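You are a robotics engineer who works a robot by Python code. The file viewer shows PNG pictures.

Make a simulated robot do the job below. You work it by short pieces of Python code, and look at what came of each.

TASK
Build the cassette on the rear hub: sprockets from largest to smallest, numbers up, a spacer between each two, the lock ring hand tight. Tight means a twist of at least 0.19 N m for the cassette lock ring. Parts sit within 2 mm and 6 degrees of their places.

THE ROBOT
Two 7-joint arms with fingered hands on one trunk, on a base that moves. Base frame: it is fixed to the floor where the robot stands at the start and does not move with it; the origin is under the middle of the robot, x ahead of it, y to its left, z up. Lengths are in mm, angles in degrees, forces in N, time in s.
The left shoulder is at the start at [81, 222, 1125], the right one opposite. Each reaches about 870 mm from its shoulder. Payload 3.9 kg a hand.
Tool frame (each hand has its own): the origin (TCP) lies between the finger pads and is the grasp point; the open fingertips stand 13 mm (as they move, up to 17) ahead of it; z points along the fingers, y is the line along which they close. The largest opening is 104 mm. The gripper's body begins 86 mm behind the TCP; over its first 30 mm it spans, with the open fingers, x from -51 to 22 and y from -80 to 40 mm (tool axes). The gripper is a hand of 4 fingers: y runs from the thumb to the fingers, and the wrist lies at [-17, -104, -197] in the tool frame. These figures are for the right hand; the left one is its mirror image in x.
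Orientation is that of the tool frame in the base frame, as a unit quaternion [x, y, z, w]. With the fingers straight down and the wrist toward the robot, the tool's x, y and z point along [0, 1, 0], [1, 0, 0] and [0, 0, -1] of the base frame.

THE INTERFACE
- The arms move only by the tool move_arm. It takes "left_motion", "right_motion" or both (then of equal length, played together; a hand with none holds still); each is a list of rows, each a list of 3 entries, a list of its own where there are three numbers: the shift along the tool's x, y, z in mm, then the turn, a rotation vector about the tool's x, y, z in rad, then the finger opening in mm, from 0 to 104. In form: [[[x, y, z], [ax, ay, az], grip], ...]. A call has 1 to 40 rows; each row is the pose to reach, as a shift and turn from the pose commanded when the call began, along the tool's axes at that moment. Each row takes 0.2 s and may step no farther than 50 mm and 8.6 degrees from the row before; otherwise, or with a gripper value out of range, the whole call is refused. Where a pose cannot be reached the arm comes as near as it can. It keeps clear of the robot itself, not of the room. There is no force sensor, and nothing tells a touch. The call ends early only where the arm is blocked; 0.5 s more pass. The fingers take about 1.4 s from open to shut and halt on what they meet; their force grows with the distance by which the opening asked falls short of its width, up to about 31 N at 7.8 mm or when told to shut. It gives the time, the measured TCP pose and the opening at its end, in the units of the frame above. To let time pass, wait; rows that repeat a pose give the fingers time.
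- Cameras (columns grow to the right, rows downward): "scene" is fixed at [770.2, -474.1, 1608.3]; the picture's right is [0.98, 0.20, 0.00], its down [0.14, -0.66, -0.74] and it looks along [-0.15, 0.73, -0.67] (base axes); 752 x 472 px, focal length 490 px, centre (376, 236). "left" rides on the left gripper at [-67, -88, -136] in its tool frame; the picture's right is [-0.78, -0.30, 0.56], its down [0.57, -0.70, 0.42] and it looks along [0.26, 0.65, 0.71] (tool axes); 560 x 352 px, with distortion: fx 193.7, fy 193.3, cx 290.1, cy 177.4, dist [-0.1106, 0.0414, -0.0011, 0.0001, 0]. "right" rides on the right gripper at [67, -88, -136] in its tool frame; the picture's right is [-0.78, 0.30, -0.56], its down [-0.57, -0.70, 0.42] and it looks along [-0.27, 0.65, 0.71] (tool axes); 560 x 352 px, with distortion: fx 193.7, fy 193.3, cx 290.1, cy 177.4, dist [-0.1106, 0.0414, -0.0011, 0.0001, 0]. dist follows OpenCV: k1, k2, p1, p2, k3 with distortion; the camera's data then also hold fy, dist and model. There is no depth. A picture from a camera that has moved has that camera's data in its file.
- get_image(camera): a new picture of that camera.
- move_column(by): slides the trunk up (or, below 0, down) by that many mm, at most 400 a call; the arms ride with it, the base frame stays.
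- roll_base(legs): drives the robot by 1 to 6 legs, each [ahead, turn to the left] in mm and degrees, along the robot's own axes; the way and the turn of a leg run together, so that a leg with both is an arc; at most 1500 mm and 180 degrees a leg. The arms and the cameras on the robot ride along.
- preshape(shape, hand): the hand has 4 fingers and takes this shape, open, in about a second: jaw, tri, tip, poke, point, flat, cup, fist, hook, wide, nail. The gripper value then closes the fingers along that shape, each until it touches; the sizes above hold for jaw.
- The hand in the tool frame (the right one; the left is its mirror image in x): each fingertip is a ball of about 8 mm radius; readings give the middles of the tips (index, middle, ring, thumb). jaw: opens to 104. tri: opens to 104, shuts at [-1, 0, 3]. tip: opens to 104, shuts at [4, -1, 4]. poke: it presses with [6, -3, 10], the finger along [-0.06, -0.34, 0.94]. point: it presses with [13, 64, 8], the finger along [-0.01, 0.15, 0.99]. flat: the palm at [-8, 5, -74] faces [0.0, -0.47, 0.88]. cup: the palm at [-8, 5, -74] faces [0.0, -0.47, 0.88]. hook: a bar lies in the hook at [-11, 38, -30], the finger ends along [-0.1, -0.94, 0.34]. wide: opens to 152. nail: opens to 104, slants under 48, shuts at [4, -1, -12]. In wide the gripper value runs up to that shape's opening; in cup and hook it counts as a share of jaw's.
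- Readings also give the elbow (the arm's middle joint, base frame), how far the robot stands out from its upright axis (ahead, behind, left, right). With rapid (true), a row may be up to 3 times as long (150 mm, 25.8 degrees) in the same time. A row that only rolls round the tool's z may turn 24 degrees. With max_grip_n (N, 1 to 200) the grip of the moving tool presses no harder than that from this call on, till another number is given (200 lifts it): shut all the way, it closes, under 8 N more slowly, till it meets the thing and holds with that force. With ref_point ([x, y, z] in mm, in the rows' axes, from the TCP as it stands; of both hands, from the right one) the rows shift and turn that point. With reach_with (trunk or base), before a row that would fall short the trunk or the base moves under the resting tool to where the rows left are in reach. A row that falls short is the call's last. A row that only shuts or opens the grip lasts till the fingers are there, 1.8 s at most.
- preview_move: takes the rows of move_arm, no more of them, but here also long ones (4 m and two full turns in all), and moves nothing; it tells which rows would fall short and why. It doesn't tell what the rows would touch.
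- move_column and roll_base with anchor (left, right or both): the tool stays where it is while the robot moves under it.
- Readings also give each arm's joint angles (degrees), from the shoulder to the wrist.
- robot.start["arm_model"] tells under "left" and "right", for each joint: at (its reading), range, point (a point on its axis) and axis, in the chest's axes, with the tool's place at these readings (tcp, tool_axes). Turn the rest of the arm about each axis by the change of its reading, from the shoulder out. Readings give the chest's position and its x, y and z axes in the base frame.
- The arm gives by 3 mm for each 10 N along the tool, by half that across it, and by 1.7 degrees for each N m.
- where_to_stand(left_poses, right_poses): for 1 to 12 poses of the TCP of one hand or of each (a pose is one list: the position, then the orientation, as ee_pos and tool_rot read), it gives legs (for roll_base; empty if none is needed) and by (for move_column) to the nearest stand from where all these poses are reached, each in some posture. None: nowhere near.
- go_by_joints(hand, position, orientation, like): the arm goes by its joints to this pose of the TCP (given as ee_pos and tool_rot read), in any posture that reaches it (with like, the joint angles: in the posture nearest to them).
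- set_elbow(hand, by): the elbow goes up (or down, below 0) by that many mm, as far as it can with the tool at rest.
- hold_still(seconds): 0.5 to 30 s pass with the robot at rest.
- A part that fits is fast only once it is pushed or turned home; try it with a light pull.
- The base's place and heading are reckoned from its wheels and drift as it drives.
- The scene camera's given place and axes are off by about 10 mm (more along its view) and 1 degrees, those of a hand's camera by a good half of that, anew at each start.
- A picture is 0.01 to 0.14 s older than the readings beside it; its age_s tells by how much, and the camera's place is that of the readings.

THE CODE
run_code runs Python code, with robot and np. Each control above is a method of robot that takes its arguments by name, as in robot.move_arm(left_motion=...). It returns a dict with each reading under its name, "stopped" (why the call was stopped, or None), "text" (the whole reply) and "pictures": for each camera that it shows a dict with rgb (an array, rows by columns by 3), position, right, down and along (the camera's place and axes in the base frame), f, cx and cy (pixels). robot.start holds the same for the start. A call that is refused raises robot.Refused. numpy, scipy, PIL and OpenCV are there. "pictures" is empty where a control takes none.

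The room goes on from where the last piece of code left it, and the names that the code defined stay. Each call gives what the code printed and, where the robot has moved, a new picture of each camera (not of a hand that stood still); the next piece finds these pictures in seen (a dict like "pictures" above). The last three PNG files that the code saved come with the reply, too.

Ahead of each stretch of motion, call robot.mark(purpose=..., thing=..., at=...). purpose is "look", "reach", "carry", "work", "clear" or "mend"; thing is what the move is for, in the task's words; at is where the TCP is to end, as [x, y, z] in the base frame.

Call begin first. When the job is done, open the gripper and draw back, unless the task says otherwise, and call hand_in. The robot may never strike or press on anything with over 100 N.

Request:
begin()

```text
The code runs in /workdir/runs/start0.
time_s: 0.0
left_ee_pos: [476.1, 338.0, 1148.4]
left_tool_rot: [0.707, 0.707, 0.0, 0.0]
left_grip_width: 103.7
left_shape: jaw
left_fingertips: [[-12.3, 59.7, 3.0], [10.6, 59.4, 4.2], [34.7, 60.8, -0.1], [0.6, -60.2, 1.7]]
left_joint angles: [31.2, 69.3, 16.0, 127.1, 75.0, -110.6, 38.4]
left_elbow: [194.2, 486.1, 1069.7]
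right_ee_pos: [500.7, -77.8, 1130.0]
right_tool_rot: [0.707, 0.707, 0.0, 0.0]
right_grip_width: 103.6
right_shape: jaw
right_fingertips: [[12.4, 58.7, 2.8], [-10.9, 60.1, 4.6], [-34.7, 58.4, 0.1], [0.3, -59.6, 1.6]]
right_joint angles: [85.1, 62.8, -43.3, 108.3, -105.2, 99.5, -120.8]
right_elbow: [309.4, -402.5, 1197.1]
trunk travel left (down, up): [-575.0, 365.0]
robot x, y, heading: [1.0, 1.0, -0.1]
stands out: [577.0, 235.0, 564.0, 475.0]
chest position: [-0.6, 0.6, 1121.9]
chest axes: [[1.0, 0.0, -0.0002], [0.0, 1.0, -0.0001], [0.0002, 0.0001, 1.0]]
at 0 s; pictures: scene, right, left
```

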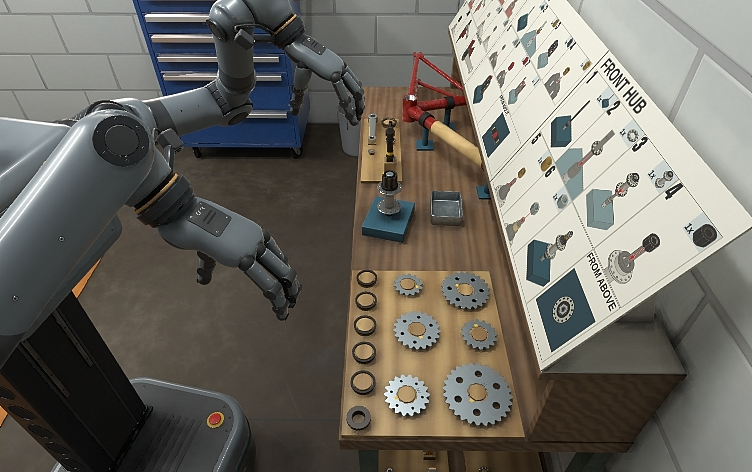

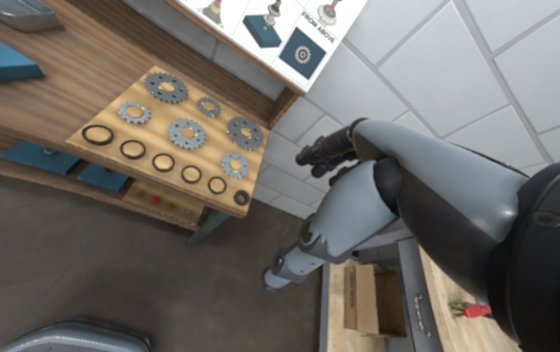

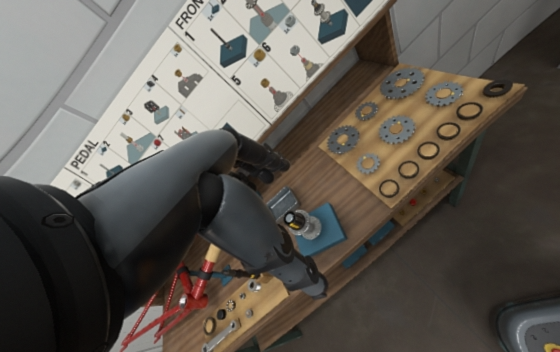

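```python
from PIL import Image
import cv2, json
S=robot.start
print(S.keys())
for k,v in S['pictures'].items():
    print(k,{a:(b if a!='rgb' else b.shape) for a,b in v.items()})
print(S['arm_model'])
def crop(img,box,s,name):
    x0,y0,x1,y1=box
    im=Image.fromarray(img[y0:y1,x0:x1]).resize((int((x1-x0)*s),int((y1-y0)*s)),Image.BICUBIC)
    im.save(name)
P=S['pictures']
crop(P['scene']['rgb'],(330,255,540,450),5,'a.png')
crop(P['scene']['rgb'],(340,100,500,260),6,'b.png')
crop(P['left']['rgb'],(250,50,540,280),4,'c.png')
```

```text
dict_keys(['stopped', 'text', 'time_s', 'left_ee_pos', 'left_tool_rot', 'left_grip_width', 'left_shape', 'left_fingertips', 'left_joint angles', 'left_elbow', 'right_ee_pos', 'right_tool_rot', 'right_grip_width', 'right_shape', 'right_fingertips', 'right_joint angles', 'right_elbow', 'trunk travel left (down, up)', 'robot x, y, heading', 'stands out', 'chest position', 'chest axes', 'pictures', 'arm_model'])
scene {'position': array([ 770.2, -474.1, 1608.3]), 'right': array([0.9794, 0.202 , 0.    ]), 'down': array([ 0.1354, -0.6564, -0.7422]), 'along': array([-0.1499,  0.7269, -0.6702]), 'f': 490.4, 'cx': 376.0, 'cy': 236.0, 'age_s': 0.029, 'rgb': (472, 752, 3)}
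right {'position': array([ 410.2,   -9.1, 1265.7]), 'right': array([ 0.2959, -0.7755,  0.5576]), 'down': array([-0.7009, -0.5729, -0.4248]), 'along': array([ 0.6489, -0.2651, -0.7131]), 'f': 193.7, 'cx': 290.1, 'cy': 177.4, 'fy': 193.3, 'dist': array([-1.106e-01,  4.140e-02, -1.100e-03,  1.000e-04,  0.000e+00]), 'model': 'radial', 'age_s': 0.019, 'rgb': (352, 560, 3)}
left {'position': array([ 388.4,  270.5, 1283.5]), 'right': array([-0.2957, -0.7756, -0.5576]), 'down': array([-0.7011,  0.5727, -0.4249]), 'along': array([ 0.649 ,  0.2654, -0.7131]), 'f': 193.7, 'cx': 290.1, 'cy': 177.4, 'fy': 193.3, 'dist': array([-1.106e-01,  4.140e-02, -1.100e-03,  1.000e-04,  0.000e+00]), 'model': 'radial', 'age_s': 0.046, 'rgb': (352, 560, 3)}
{'left': {'at': [31.16, 69.34, 16.0, 127.12, 75.01, -110.58, 38.38], 'range': [[-66.0, 170.0], [-23.0, 147.0], [-147.0, 147.0], [2.0, 144.0], [-164.0, 164.0], [-115.0, 115.0], [-172.0, 172.0]], 'point': [[69.8, 153.5, 0.1], [80.4, 222.1, 2.9], [108.0, 301.0, -20.3], [193.4, 483.9, -53.7], [254.5, 441.4, 31.4], [371.8, 354.9, 221.9], [404.9, 354.9, 178.0]], 'axis': [[0.0001, -0.9553, -0.2956], [0.8557, -0.1529, 0.4944], [-0.3175, -0.9095, 0.2682], [0.6287, -0.4137, -0.6585], [-0.3744, 0.5812, -0.7225], [-0.4957, -0.7839, -0.3737], [-0.602, 0.0, 0.7985]], 'slides': [False, False, False, False, False, False, False], 'tcp': [476.3, 338.1, 25.3], 'tool_axes': [[0.0, 1.0, 0.0], [1.0, 0.0, 0.0003], [0.0003, 0.0, -1.0]]}, 'right': {'at': [85.08, 62.79, -43.33, 108.29, -105.15, 99.52, -120.85], 'range': [[-66.0, 170.0], [-23.0, 147.0], [-147.0, 147.0], [2.0, 144.0], [-164.0, 164.0], [-115.0, 115.0], [-172.0, 172.0]], 'point': [[69.8, -153.6, 0.1], [90.3, -217.6, 18.0], [150.7, -278.3, 31.4], [308.2, -400.4, 77.7], [366.3, -321.7, 134.5], [394.6, -93.9,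 203.8], [427.7, -93.9, 159.9]], 'axis': [[-0.0001, -0.9554, 0.2954], [-0.0856, -0.2944, -0.9519], [0.697, -0.7004, 0.1539], [-0.4592, -0.2711, 0.846], [0.3043, 0.8467, 0.4365], [-0.6855, 0.5128, -0.5169], [0.602, 0.0, -0.7985]], 'slides': [False, False, False, False, False, False, False], 'tcp': [499.1, -77.1, 7.3], 'tool_axes': [[0.0, 1.0, 0.0], [1.0, 0.0, 0.0002], [0.0002, 0.0, -1.0]]}}
at 0 s; pictures: a.png, b.png, c.png
```

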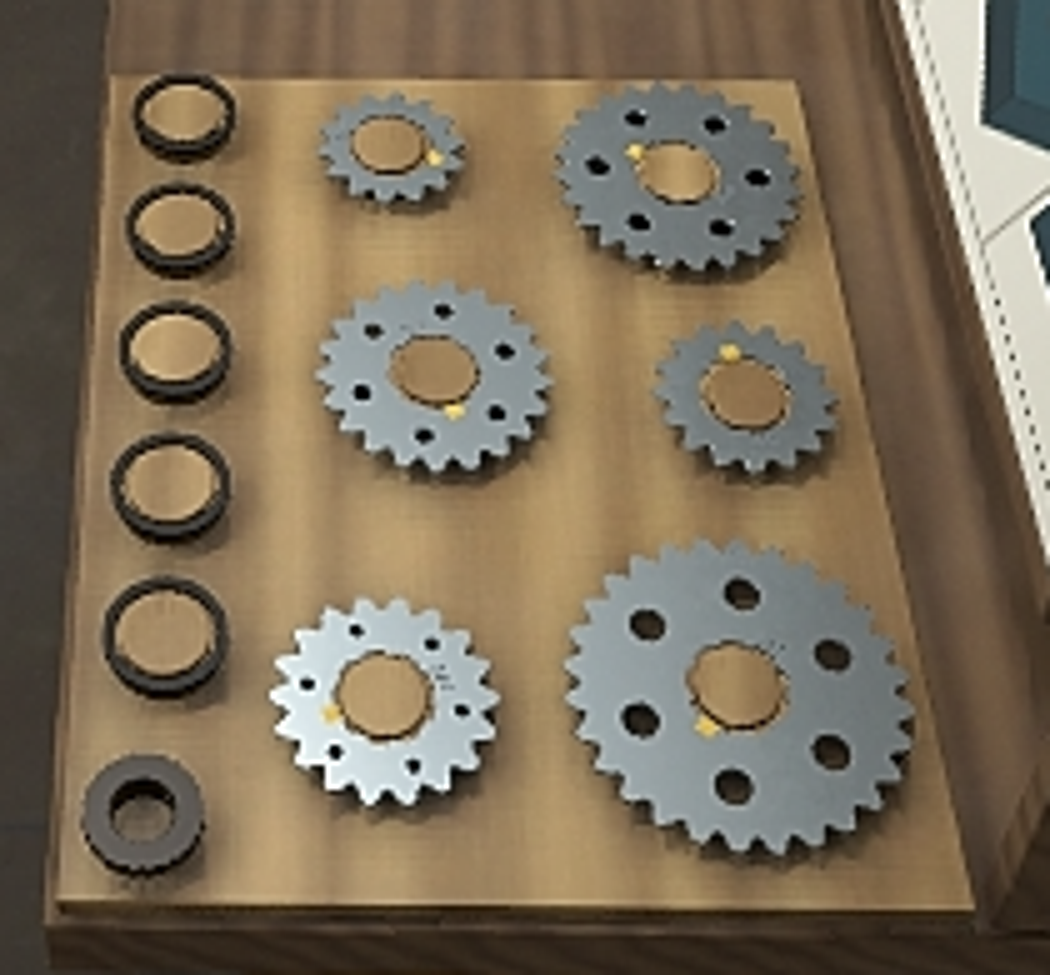

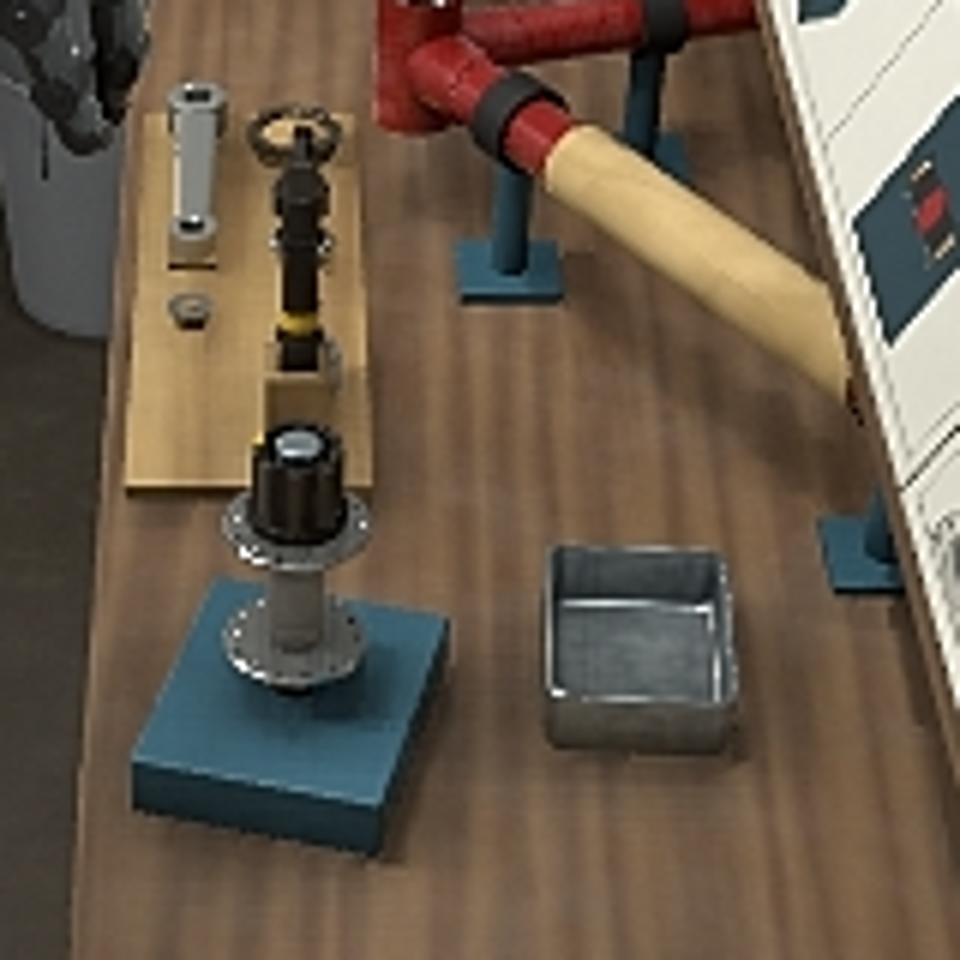

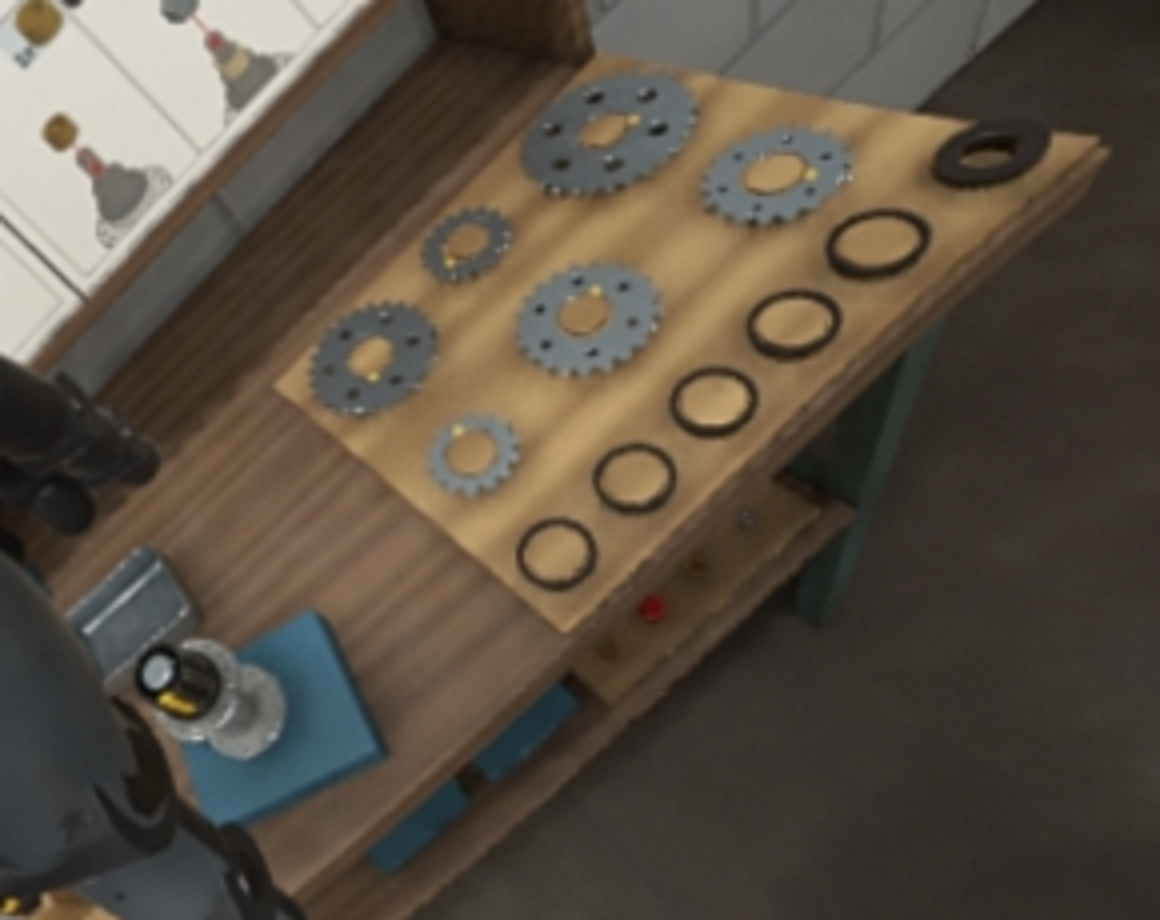

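```python
crop(P['scene']['rgb'],(440,0,752,380),3,'a.png')
crop(P['right']['rgb'],(50,50,290,230),5,'b.png')
crop(P['left']['rgb'],(0,0,400,352),3,'c.png')
```

```text
at 0 s; pictures: a.png, b.png, c.png
```

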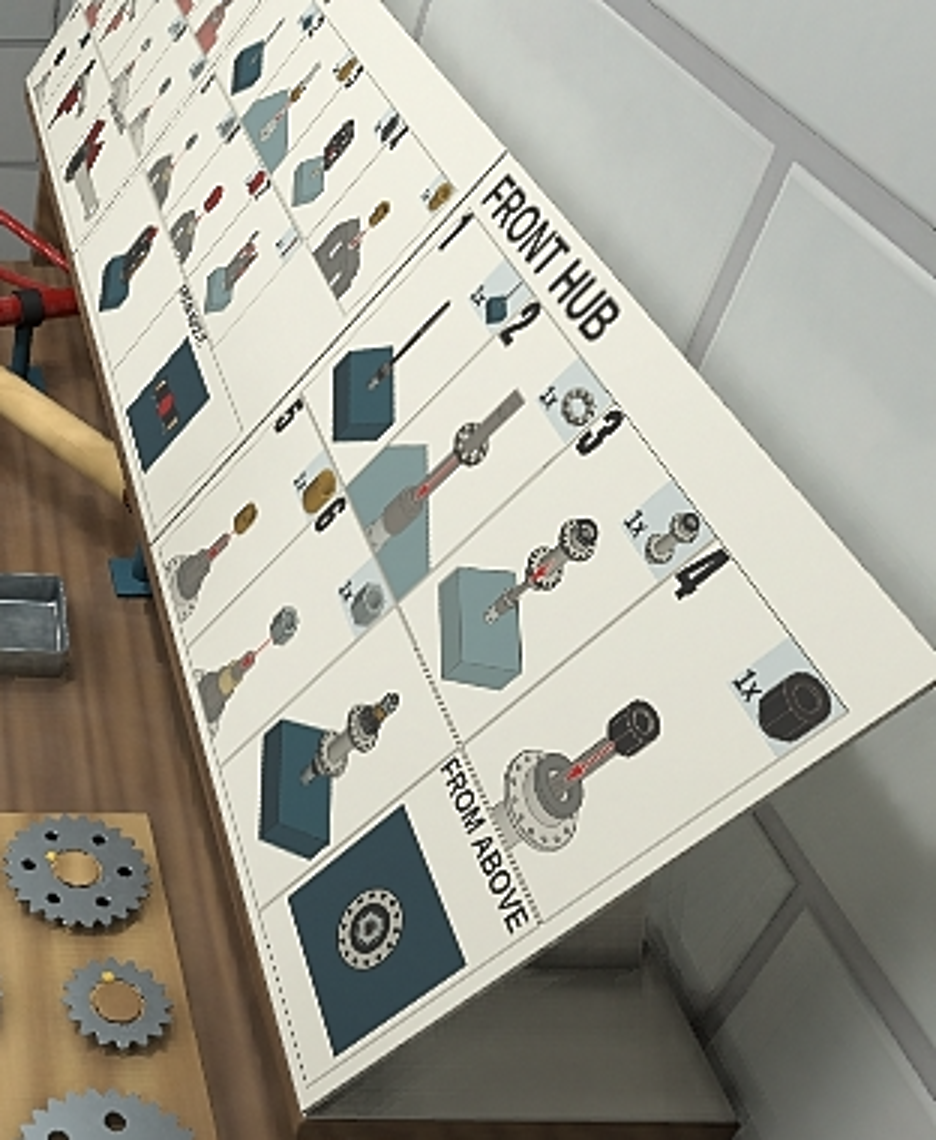

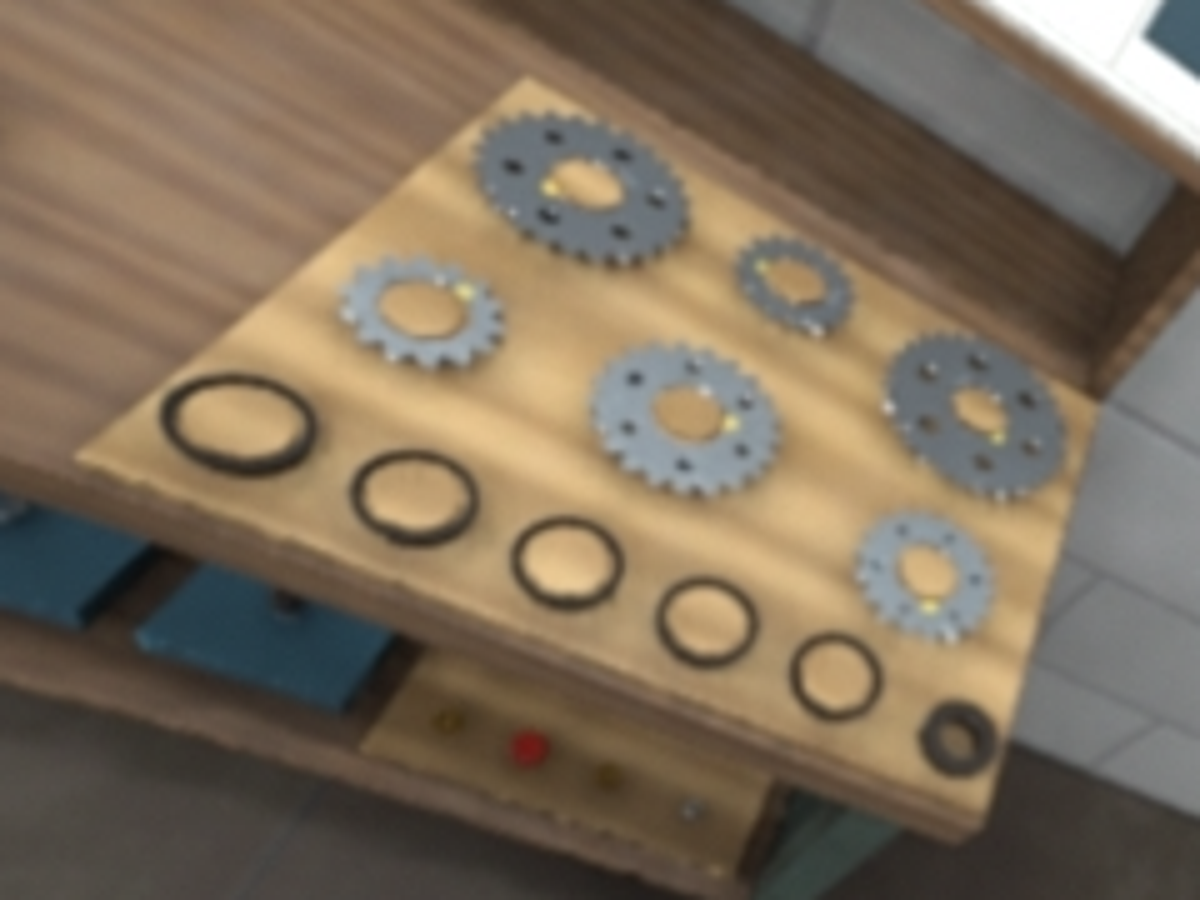

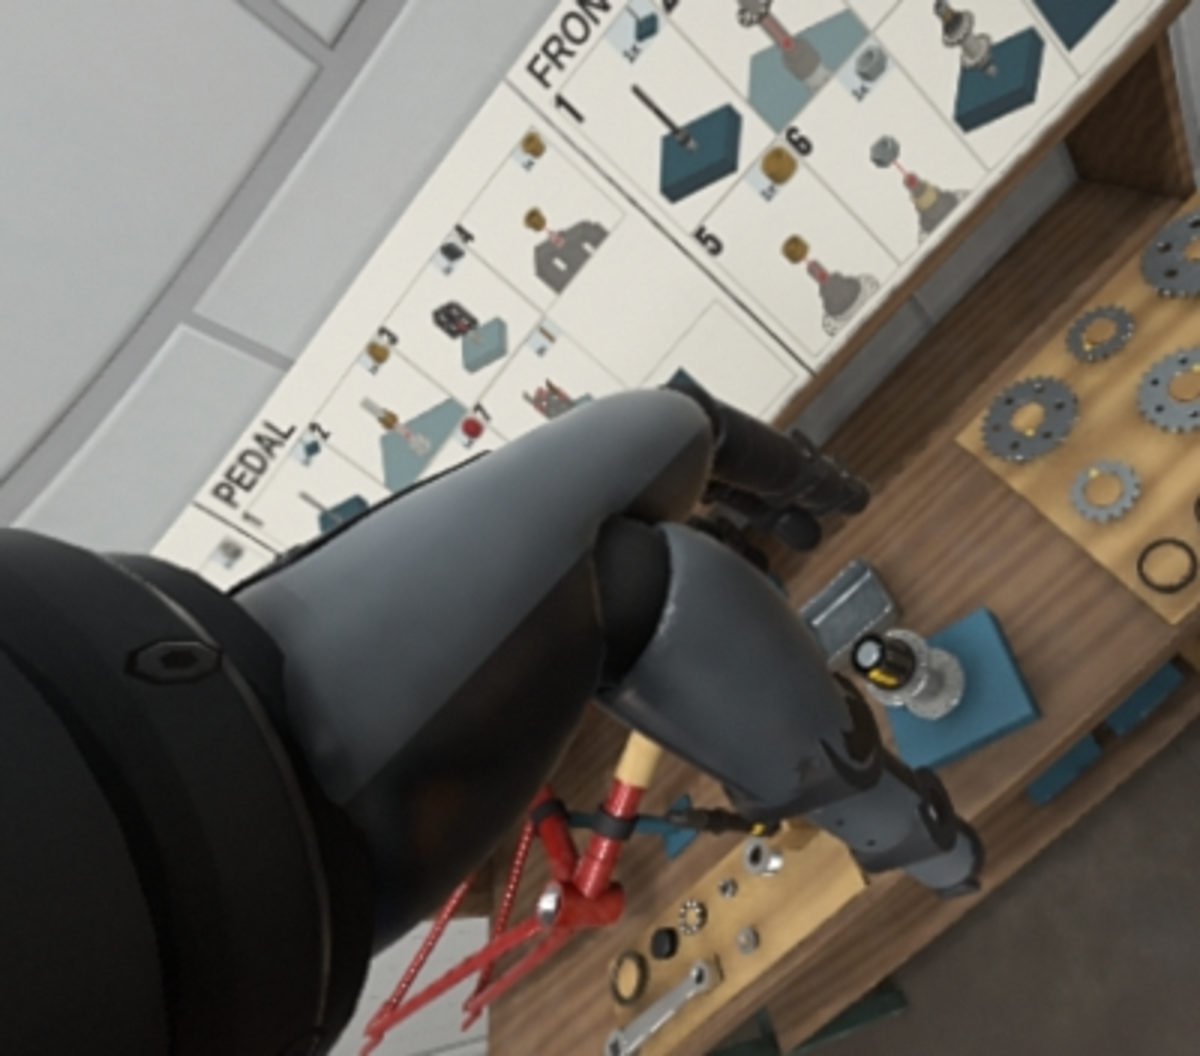

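```python
from scipy.spatial.transform import Rotation as Rot
from scipy.optimize import least_squares
np.set_printoptions(precision=2,suppress=True,linewidth=160)
def camR(c): return np.array([c['right'],c['down'],c['along']]).T  # cam->base
def orth(R):
    u,_,vt=np.linalg.svd(R); return u@vt
def cam_pose(c,d=None):
    R=orth(camR(c)); p=np.array(c['position'],float)
    if d is not None:
        p=p+R@d[:3]; R=R@Rot.from_rotvec(d[3:6]).as_matrix()
    return p,R
def proj(c,X,d=None):
    p,R=cam_pose(c,d)
    Y=(np.atleast_2d(X)-p)@R
    x=Y[:,0]/Y[:,2]; y=Y[:,1]/Y[:,2]
    if 'dist' in c and c['dist'] is not None:
        k1,k2,p1,p2,k3=c['dist']; r2=x*x+y*y; k=1+k1*r2+k2*r2*r2+k3*r2**3
        x,y=x*k+2*p1*x*y+p2*(r2+2*x*x), y*k+p1*(r2+2*y*y)+2*p2*x*y
    return np.stack([c['f']*x+c['cx'],c.get('fy',c['f'])*y+c['cy']],1)
def ray(c,uv,d=None):
    p,R=cam_pose(c,d); uv=np.atleast_2d(np.array(uv,float))
    xd=(uv[:,0]-c['cx'])/c['f']; yd=(uv[:,1]-c['cy'])/c.get('fy',c['f'])
    x,y=xd.copy(),yd.copy()
    if 'dist' in c and c['dist'] is not None:
        k1,k2,p1,p2,k3=c['dist']
        for i in range(50):
            r2=x*x+y*y; k=1+k1*r2+k2*r2*r2+k3*r2**3
            x,y=(xd-2*p1*x*y-p2*(r2+2*x*x))/k,(yd-p1*(r2+2*y*y)-2*p2*x*y)/k
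    v=np.stack([x,y,np.ones_like(x)],1)@R.T
    return p,v/np.linalg.norm(v,axis=1,keepdims=True)
def onz(c,uv,z,d=None):
    p,v=ray(c,uv,d); t=(z-p[2])/v[:,2]; return p+v*t[:,None]
def tri(obs):
    A=np.zeros((3,3));b=np.zeros(3)
    for p,v in obs:
        v=v.ravel();M=np.eye(3)-np.outer(v,v);A+=M;b+=M@p
    return np.linalg.solve(A,b)
def unc(pt,box,s): return np.array([box[0]+pt[0]/s-0.5,box[1]+pt[1]/s-0.5])
names=['sp1','sp2','sp3','sp4','sp5','lock','g1','g5','g4','g2','g3','g6','y1','y5','y4','y2','y3','y6','c1','c2','c3','c4']
sc=[(184,113),(180,225),(176,348),(171,482),(166,633),(143,810),(390,145),(680,173),(435,370),(745,393),(384,696),(738,686),(434,158),(636,152),(455,411),(731,352),(331,714),(707,727),(111,76),(797,82),(972,908),(57,900)]
ri=[(238,420),(415,496),(567,561),(707,621),(836,675),(958,738),(423,308),(586,185),(688,413),(796,283),(928,572),(980,410),(465,291),(551,188),(732,424),(762,266),(930,607),(998,439),(76,458),(527,77),(1098,403),(985,815)]
le=[(557,553),(636,478),(714,402),(794,324),(878,243),(992,152),(472,453),(371,358),(586,314),(466,243),(776,174),(604,131),(459,430),(374,377),(596,291),(451,262),(811,174),(633,120),(565,630),(274,384),(598,55),(1100,136)]
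O0={'scene':np.array([unc(p,(330,255),5) for p in sc]),'right':np.array([unc(p,(50,50),5) for p in ri]),'left':np.array([unc(p,(250,50),4) for p in le])}
X0=np.array([tri([ray(P[k],O0[k][i]) for k in O0]) for i in range(len(names))])
for n,x in zip(names,X0): print(n,x)
def res(v):
    D=v[:18].reshape(3,6); X=v[18:].reshape(-1,3); r=[]
    for j,k in enumerate(O0):
        r.append((proj(P[k],X,D[j])-O0[k]).ravel()/0.4)
        s=1 if k=='scene' else .55
        r.append(D[j][:3]/(np.array([6,6,10])*s)); r.append(D[j][3:]/np.radians(.7*s))
    r.append((X[6:12,2]-X[6:12,2].mean())/0.5); r.append((X[18:,2]-X[18:,2].mean())/1);r.append((X[:5,2]-X[:5,2].mean())/0.5)
    return np.concatenate(r)
so=least_squares(res,np.r_[np.zeros(18),X0.ravel()])
D0=so.x[:18].reshape(3,6); X1=so.x[18:].reshape(-1,3)
print(D0[:,:3],np.degrees(D0[:,3:]),so.cost)
for n,x in zip(names,X1): print(n,x)
DD=dict(zip(O0,D0))
hub=tri([ray(P['scene'],unc((298,443),(340,100),6),DD['scene']),ray(P['left'],unc((159,671),(250,50),4),DD['left'])]);print(hub)
```

```text
sp1 [592.69 232.24 835.06]
sp2 [605.35 171.05 834.11]
sp3 [618.31 110.33 833.13]
sp4 [631.06  49.03 833.02]
sp5 [644.24 -12.62 832.6 ]
lock [652.22 -79.22 832.86]
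g1 [683.61 233.58 833.35]
g5 [806.87 245.77 830.52]
g4 [720.5  120.53 834.11]
g2 [841.05 135.94 832.24]
g3 [724.86 -20.86 832.8 ]
g6 [846.63   9.36 833.  ]
y1 [703.81 230.18 833.69]
y5 [787.94 252.42 832.5 ]
y4 [731.69 103.57 832.62]
y2 [834.23 154.32 833.11]
y3 [708.44 -31.26 832.18]
y6 [837.32  -8.71 832.45]
c1 [554.09 253.86 826.53]
c2 [854.73 318.87 822.04]
c3 [929.71 -48.5  822.97]
c4 [ 630.88 -110.76  822.11]
[[-3.21 -7.38  7.17]
 [ 2.58  4.08  6.88]
 [-3.51  0.11  3.83]] [[-0.52 -0.73 -0.86]
 [-0.58  0.32 -0.12]
 [-0.4  -0.01  0.08]] 22.225663682125596
sp1 [588.53 229.15 831.05]
sp2 [601.43 167.72 830.94]
sp3 [614.49 107.1  830.83]
sp4 [627.43  46.17 830.9 ]
sp5 [640.71 -15.17 830.88]
lock [648.91 -81.55 831.51]
g1 [678.06 229.91 831.88]
g5 [798.67 241.67 831.67]
g4 [715.5  118.08 832.04]
g2 [833.71 133.88 831.92]
g3 [720.43 -22.61 831.83]
g6 [840.36   8.51 831.99]
y1 [697.88 226.43 832.54]
y5 [780.23 248.48 832.5 ]
y4 [726.27 101.13 831.58]
y2 [826.88 151.96 832.81]
y3 [704.2  -32.87 830.92]
y6 [831.11  -9.41 831.9 ]
c1 [550.18 250.49 821.69]
c2 [845.33 314.46 822.06]
c3 [922.61 -48.54 821.75]
c4 [ 628.17 -112.51  820.63]
[593.25 432.34 961.23]
at 0 s; pictures: none, as the robot has not moved
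```

```python
def ortho(c,cx,cy,z,half,s,d=None,grid=True,halfy=None):
    # view from above: right = -y, up = +x
    hy=halfy or half
    n=int(2*half*s); m=int(2*hy*s)
    xs=cx+half-(np.arange(n)+.5)/s; ys=cy+hy-(np.arange(m)+.5)/s
    X,Y=np.meshgrid(xs,ys,indexing='ij')
    uv=proj(c,np.stack([X.ravel(),Y.ravel(),np.full(X.size,z)],1),d).astype(np.float32)
    return cv2.remap(c['rgb'],uv[:,0].reshape(n,m),uv[:,1].reshape(n,m),cv2.INTER_CUBIC)
im=ortho(P['scene'],740,100,832,200,3,DD['scene'],halfy=230); Image.fromarray(im).save('a.png')
crop(P['scene']['rgb'],(360,160,420,245),14,'b.png')
crop(P['left']['rgb'],(270,195,350,265),14,'c.png')
```

```text
at 0 s; pictures: a.png, b.png, c.png
```

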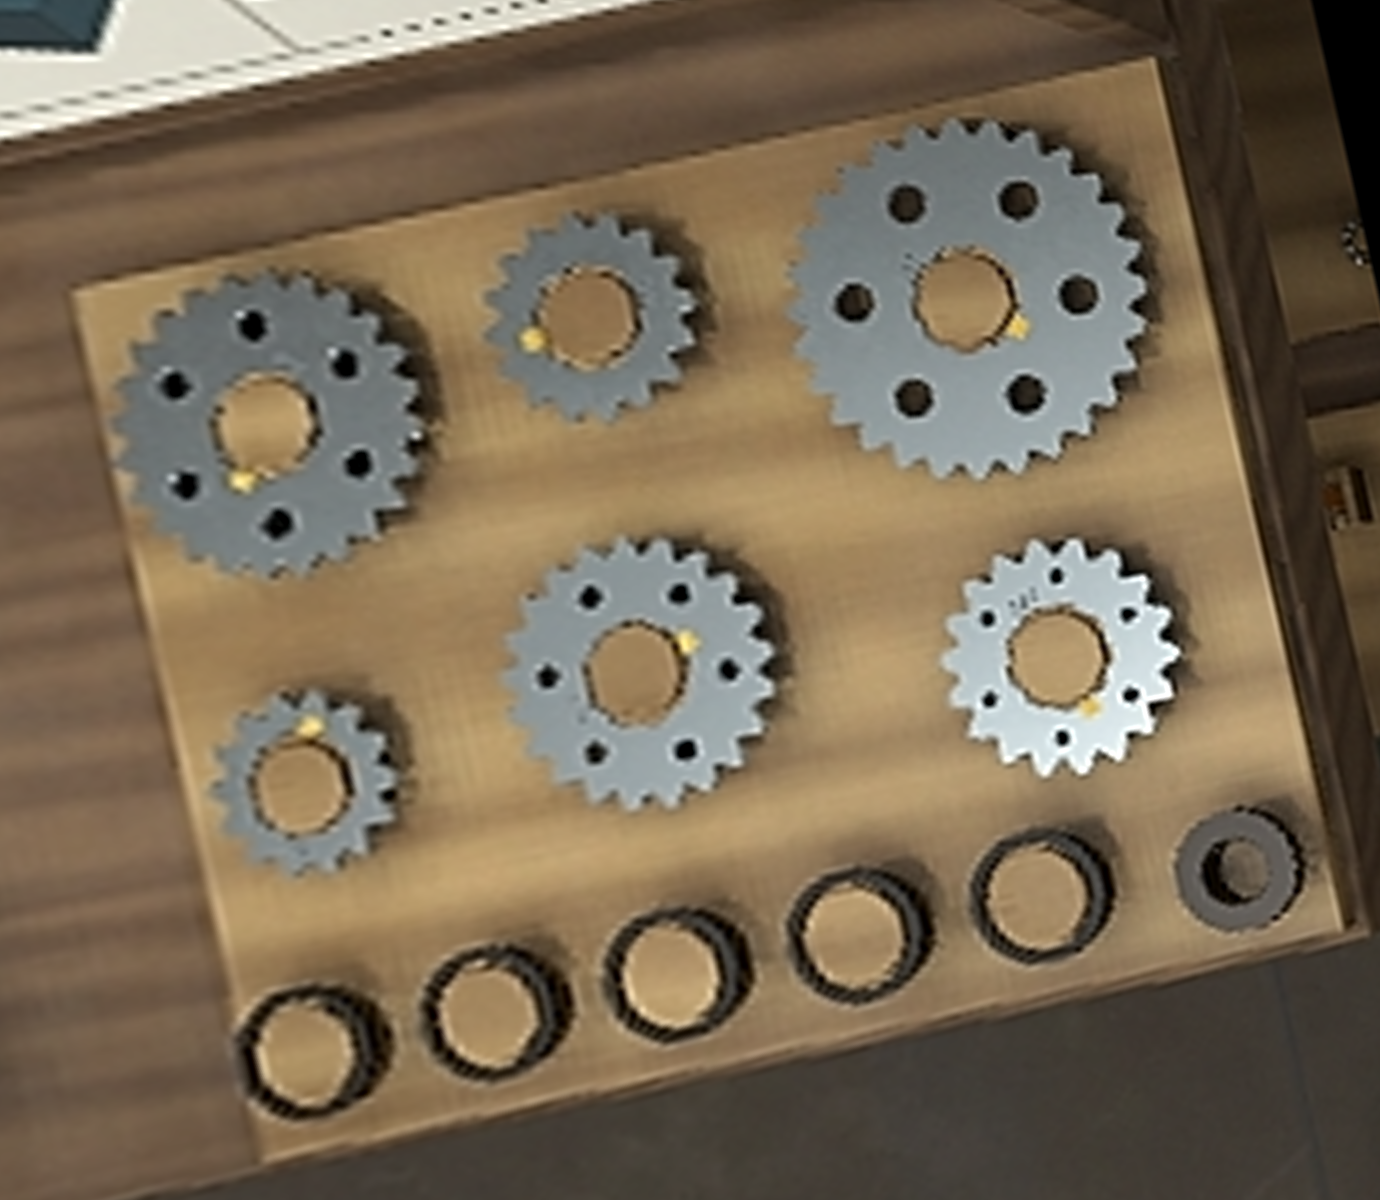

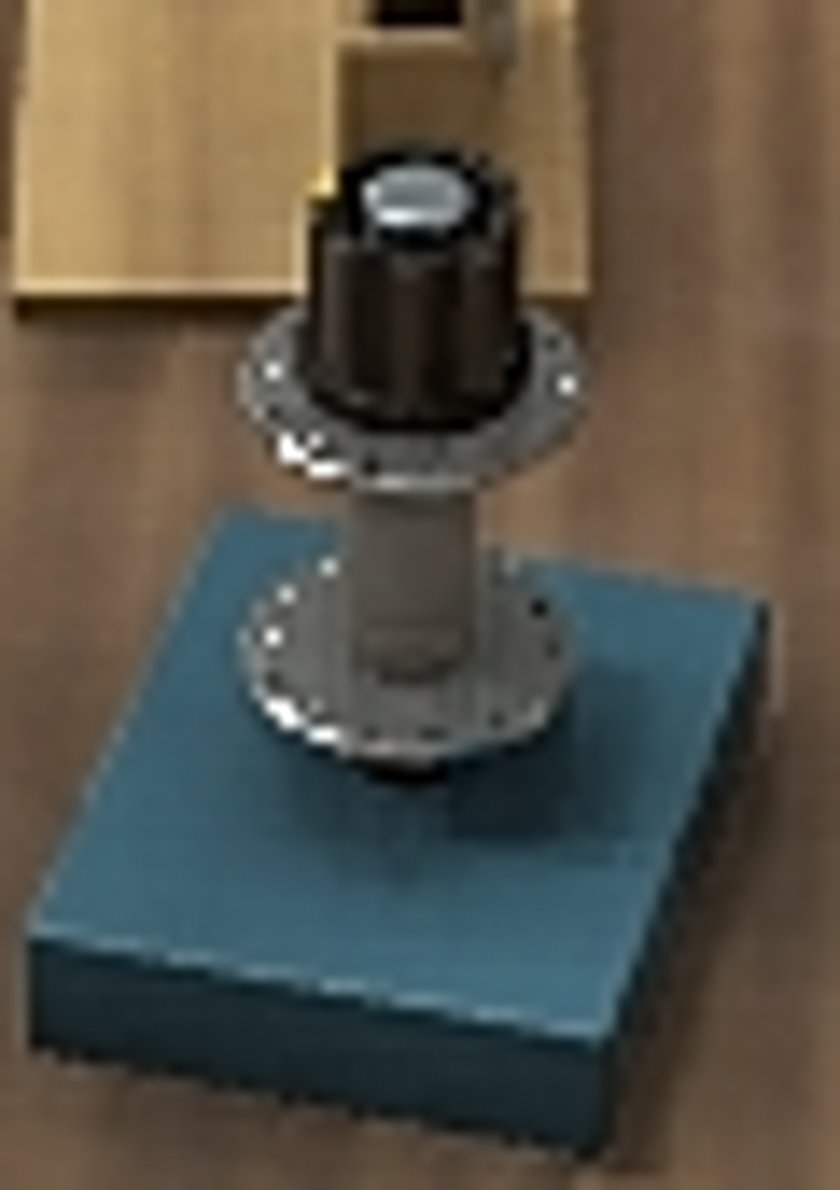

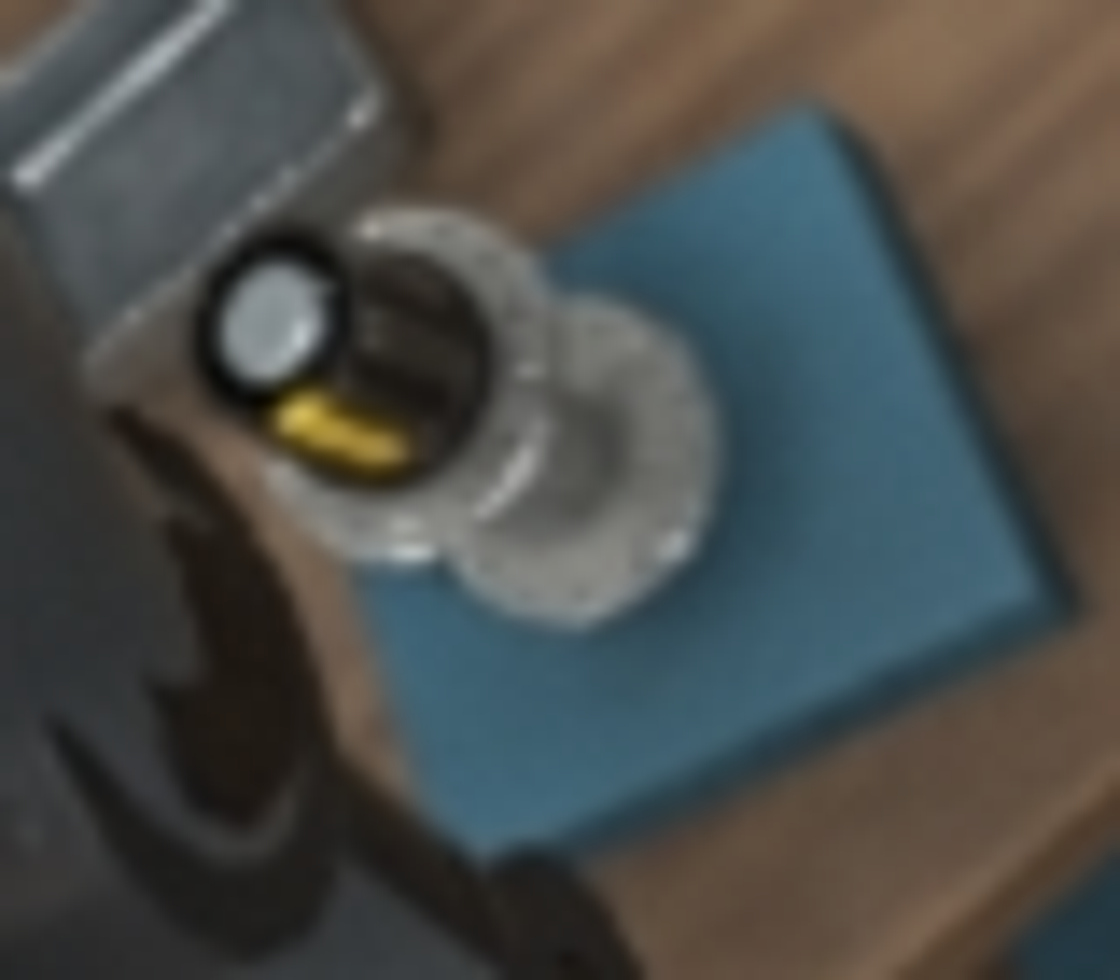

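```python
crop(P['right']['rgb'],(160,0,380,130),5,'a.png')
crop(P['scene']['rgb'],(0,240,380,472),3,'b.png')
crop(P['left']['rgb'],(150,0,400,160),4,'c.png')
for nm,a,b in [('blkFR',(600,1042),(810,103)),('blkFL',(32,935),(1045,590)),('blkBL',(228,510),(475,858)),('yel',(322,187),(300,408)),('top',(418,197),(272,327))]:
    o=[ray(P['scene'],unc(a,(360,160),14),DD['scene']),ray(P['left'],unc(b,(270,195),14),DD['left'])]
    X=tri(o); print(nm,X,[np.linalg.norm(np.cross(X-p,v.ravel())).round(1) for p,v in o])
```

```text
blkFR [640.96 370.55 841.73] [np.float64(0.6), np.float64(0.6)]
blkFL [541.55 374.89 840.92] [np.float64(0.8), np.float64(0.8)]
blkBL [549.16 487.99 846.15] [np.float64(1.7), np.float64(1.7)]
yel [578.14 433.44 960.13] [np.float64(0.2), np.float64(0.2)]
top [593.44 434.28 959.4 ] [np.float64(0.8), np.float64(0.8)]
at 0 s; pictures: a.png, b.png, c.png
```

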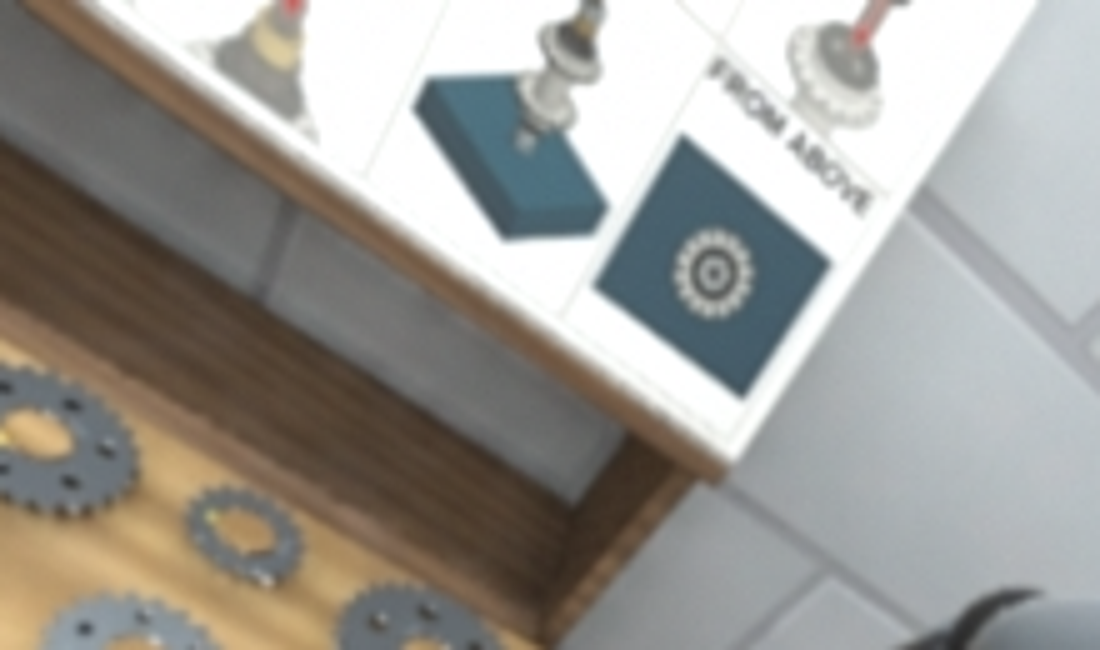

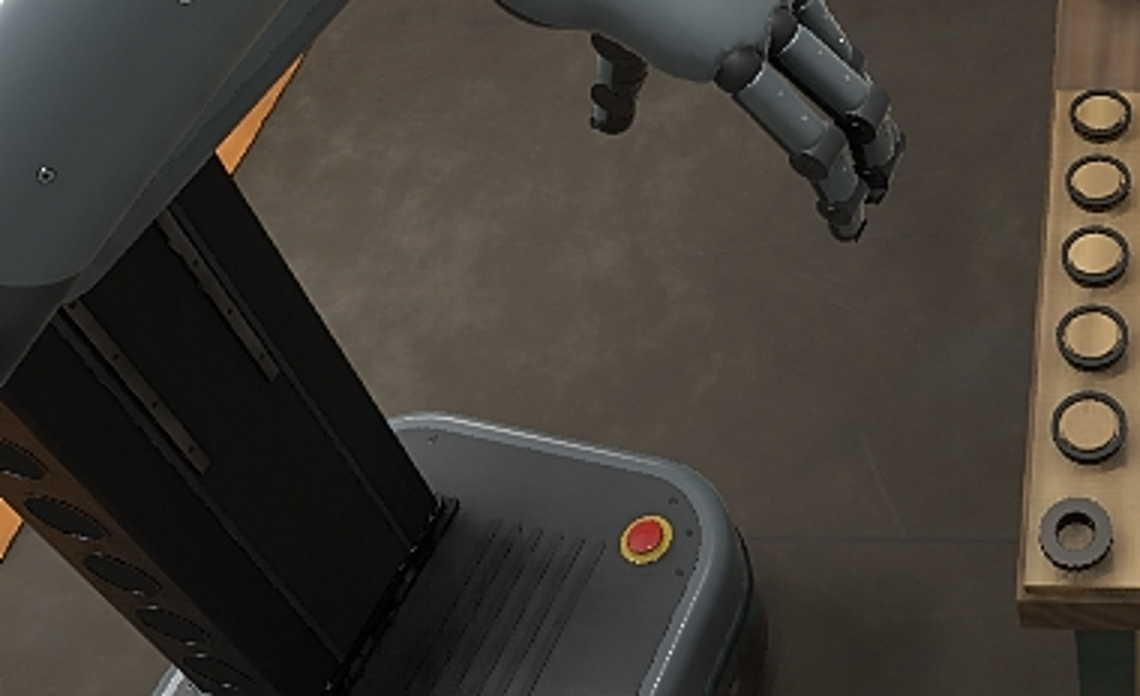

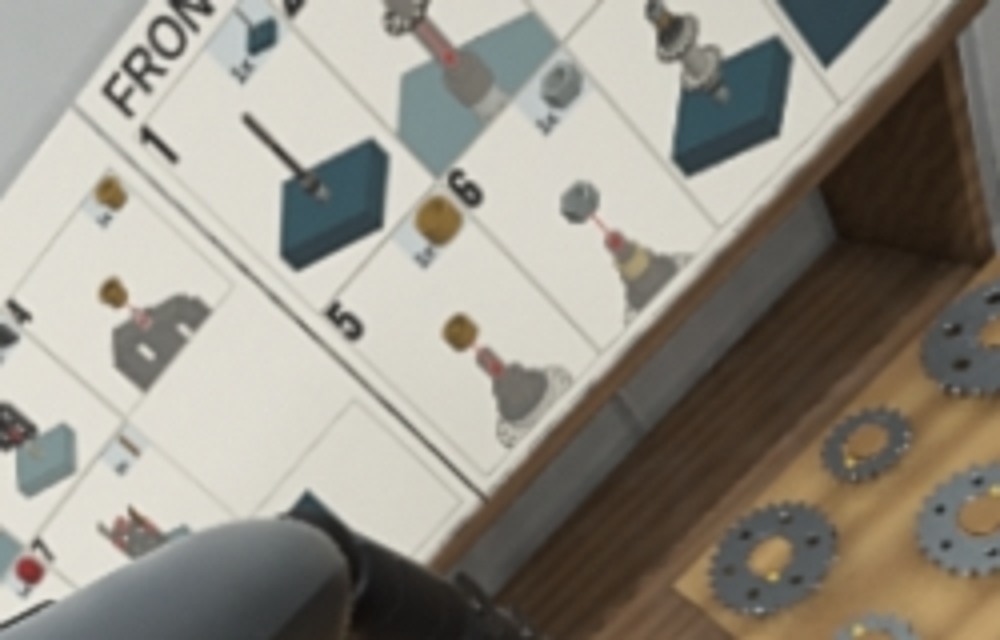

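```python
def T2(k1,a,k2,b):
    o=[ray(P[k1],a,DD[k1]),ray(P[k2],b,DD[k2])]
    X=tri(o); return X,[float(np.linalg.norm(np.cross(X-p,v.ravel())).round(1)) for p,v in o]
sA=lambda p:unc(p,(440,0),3); rA=lambda p:unc(p,(160,0),5); lA=lambda p:unc(p,(150,0),4)
print('corner',T2('scene',sA((303,1113)),'right',rA((730,462))))
for a,b in [((289,892),(595,285)),((405,803),(683,133)),((467,964),(832,265)),((335,1056),(745,400))]: print(T2('scene',sA(a),'right',rA(b)))
print('div low',T2('scene',sA((150,545)),'left',lA((487,497))))
print('div top',T2('scene',sA((505,152)),'left',lA((75,107))))
print('base front',onz(P['scene'],[unc((752,590),(0,240),3),unc((700,470),(0,240),3),unc((420,412),(0,240),3)],280,DD['scene']))
AM=S['arm_model']
def fk(hand,q):
    m=AM[hand]; R=np.eye(3); t=np.zeros(3); pts=[]
    for i in range(7):
        a=np.array(m['axis'][i]);a=a/np.linalg.norm(a); p=np.array(m['point'][i])
        pts.append(R@p+t)
        Ri=Rot.from_rotvec(a*np.radians(q[i]-m['at'][i])).as_matrix()
        t=R@(p-Ri@p)+t; R=R@Ri
    return R@np.array(m['tcp'])+t, R@orth(np.array(m['tool_axes']).T), np.array(pts)
def Rdown(yaw):
    # yaw = direction of the tool's y (thumb->fingers) in the base frame
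    return Rot.from_euler('z',yaw,degrees=True).as_matrix()@np.array([[0,1,0],[1,0,0],[0,0,-1.]])
def ik(hand,p,R,q0,margin=5):
    rg=np.array(AM[hand]['range']); lo=rg[:,0]+margin; hi=rg[:,1]-margin
    q0=np.clip(q0,lo+.01,hi-.01)
    def f(q):
        t,Rq,_=fk(hand,q)
        return np.r_[t-p,Rot.from_matrix(R.T@Rq).as_rotvec()*300,(q-q0)*0.003]
    s=least_squares(f,q0,bounds=(lo,hi),max_nfev=60)
    return s.x,np.linalg.norm(s.fun[:6])
import time;t=time.time()
print(ik('left',np.array([450,400,-150.]),Rdown(0),np.array(AM['left']['at'])),time.time()-t)
import os; print(os.cpu_count())
```

```text
corner (array([ 904.11,  -55.14, 1020.86]), [0.0, 0.0])
(array([ 892.44,   49.59, 1049.74]), [1.4, 1.4])
(array([ 931.15,   57.76, 1114.15]), [1.2, 1.2])
(array([ 950.36,  -32.16, 1112.94]), [1.2, 1.2])
(array([ 912.29,  -40.82, 1047.7 ]), [0.1, 0.1])
div low (array([ 811.32,  364.5 , 1022.53]), [1.9, 1.9])
div top (array([ 960.35,  398.6 , 1288.92]), [0.6, 0.6])
base front [[ 290.18   68.13  280.  ]
 [ 191.4   169.51  280.  ]
 [-113.21  165.86  280.  ]]
(array([ -3.14,  48.01,  25.36, 135.81,  53.39, -97.43,  19.  ]), np.float64(0.0034764472778384516)) 0.07343578338623047
2
at 0 s; pictures: none, as the robot has not moved
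```

```python
PT=dict(zip(names,X1)); HUB=np.array([593.4,434,960.])
def yawrange(hand,base,p,step=15):
    bx,by,th,cz=base
    Rb=Rot.from_euler('z',th,degrees=True).as_matrix()
    pl=Rb.T@(p-np.array([bx,by,cz]))
    q0=np.array([20,40,10,100,70,-70,30.]) if hand=='left' else np.array([20,40,-10,100,-70,70,-30.])
    az=np.degrees(np.arctan2(pl[1]-(222 if hand=='left' else -222),pl[0]-81))
    y0=round((az+th)/step)*step
    q,e=ik(hand,pl,Rdown(y0-th),q0)
    if e>1: return None
    out=[]
    for sg in(-1,1):
        qq=q.copy();y=y0
        while abs(y)<200:
            qq,e=ik(hand,pl,Rdown(y+sg*step-th),qq)
            if e>1:break
            y+=sg*step
        out.append(y)
    return out
for hand,base in [('left',(180,0,0,1125)),('left',(180,0,0,1280)),('left',(220,0,0,1280)),('right',(170,220,12,1280)),('right',(190,60,30,1280)),('right',(170,220,12,1125))]:
    print(hand,base,{n:yawrange(hand,base,p) for n,p in [('hub',HUB+[0,0,20]),('hublow',HUB-[0,0,40])]+[(n,PT[n]) for n in ['g6','g5','g4','g2','g1','sp1','lock']]})
```

```text
left (180, 0, 0, 1125) {'hub': None, 'hublow': [-195, 120], 'g6': [-105, 75], 'g5': [-150, 150], 'g4': [-210, 60], 'g2': [-120, 120], 'g1': [-210, 75], 'sp1': None, 'lock': [-210, 30]}
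left (180, 0, 0, 1280) {'hub': [-195, 120], 'hublow': [-195, 210], 'g6': [-75, 60], 'g5': [-105, 120], 'g4': [-210, 105], 'g2': [-90, 90], 'g1': [-210, 105], 'sp1': [-210, 105], 'lock': [-195, 60]}
left (220, 0, 0, 1280) {'hub': [-195, 120], 'hublow': [-195, 135], 'g6': [-105, 75], 'g5': [-135, 150], 'g4': [-210, 90], 'g2': [-105, 105], 'g1': [-210, 105], 'sp1': [-210, 105], 'lock': [-210, 60]}
right (170, 220, 12, 1280) {'hub': [-15, 210], 'hublow': [-30, 210], 'g6': [-105, 15], 'g5': [-90, 30], 'g4': [-210, 90], 'g2': [-90, 30], 'g1': [-210, 105], 'sp1': None, 'lock': [-210, 60]}
right (190, 60, 30, 1280) {'hub': [-60, 75], 'hublow': [-45, 75], 'g6': [-165, 30], 'g5': [-75, 45], 'g4': [-210, 105], 'g2': [-105, 105], 'g1': [-210, 135], 'sp1': [-210, 150], 'lock': None}
right (170, 220, 12, 1125) {'hub': [-90, 210], 'hublow': [-90, 210], 'g6': [-150, 15], 'g5': [-120, 30], 'g4': [-210, 30], 'g2': [-135, 30], 'g1': [-210, 45], 'sp1': [-210, 90], 'lock': [-210, 60]}
at 0 s; pictures: none, as the robot has not moved
```

```python
import itertools
ql=np.array(AM['left']['at']); tl,Rl,pl=fk('left',ql)
best=[]
for sg in itertools.product([1,-1],repeat=4):
    q=ql*np.array([1,1,sg[0],1,sg[1],sg[2],sg[3]]); t,R,pp=fk('right',q)
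    best.append((np.linalg.norm(t-tl*[1,-1,1]),sg))
print(sorted(best)[:3])
print(S['right_ee_pos'],S['right_tool_rot'],S['right_fingertips'])
r=robot.preview_move(right_motion=[[[100,50,100],[0,0,0.5],100],[[300,50,100],[0,0,1.5],100]])
print({k:v for k,v in r.items() if k!='pictures'})
for y in range(-60,150,30):
    q,e=ik('right',np.array([600,-360,-450.]),Rdown(y),np.array([20,40,-10,100,-70,70,-30.])); print(y,q,round(e,1))
```

```text
[(np.float64(0.33933515957953037), (1, 1, 1, 1)), (np.float64(48.366041040254736), (1, 1, 1, -1)), (np.float64(161.47163549531717), (1, -1, -1, 1))]
[500.7, -77.8, 1130.0] [0.707, 0.707, 0.0, 0.0] [[12.4, 58.7, 2.8], [-10.9, 60.1, 4.6], [-34.7, 58.4, 0.1], [0.3, -59.6, 1.6]]
{'stopped': None, 'text': "right hand would fall short: row 2 (row 2: the arm would meet the robot's body; short by 76.0 mm and 21.0 degrees; no clear posture reaches the last pose from here; it does with the tool turned by [23.0, -20.0, 0.0] degrees about the base axes; with reach_with the robot looks for a place from which the rows are in reach)\nright fingertips at the last pose, as now bent (base frame): [[565.0, 165.0, 1026.0], [543.0, 162.0, 1025.0], [519.0, 162.0, 1029.0], [545.0, 283.0, 1028.0]]", 'right hand would fall short': "row 2 (row 2: the arm would meet the robot's body; short by 76.0 mm and 21.0 degrees; no clear posture reaches the last pose from here; it does with the tool turned by [23.0, -20.0, 0.0] degrees about the base axes; with reach_with the robot looks for a place from which the rows are in reach)", 'right fingertips at the last pose, as now bent (base frame)': [[565.0, 165.0, 1026.0], [543.0, 162.0, 1025.0], [519.0, 162.0, 1029.0], [545.0, 283.0, 1028.0]]}
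-60 [  48.1    57.67  -66.06   74.28 -142.06   70.58  -80.06] 0.0
-30 [  55.56   67.1   -82.66   79.71 -136.05   44.86  -97.37] 0.0
0 [  38.04   68.87  -62.72   74.12 -113.53   26.79 -155.63] 0.0
30 [  85.13   57.36 -135.17   68.09 -159.    -17.05  -88.9 ] 0.0
60 [ 41.72  57.15 -67.98  44.86 -42.92  51.94  85.19] 0.0
90 [  59.87   38.81 -142.     14.37   22.09   78.01   48.17] 1.2
120 [  62.28   36.53 -141.99   11.96    7.99   87.94   28.8 ] 29.9
at 0 s; pictures: scene
```

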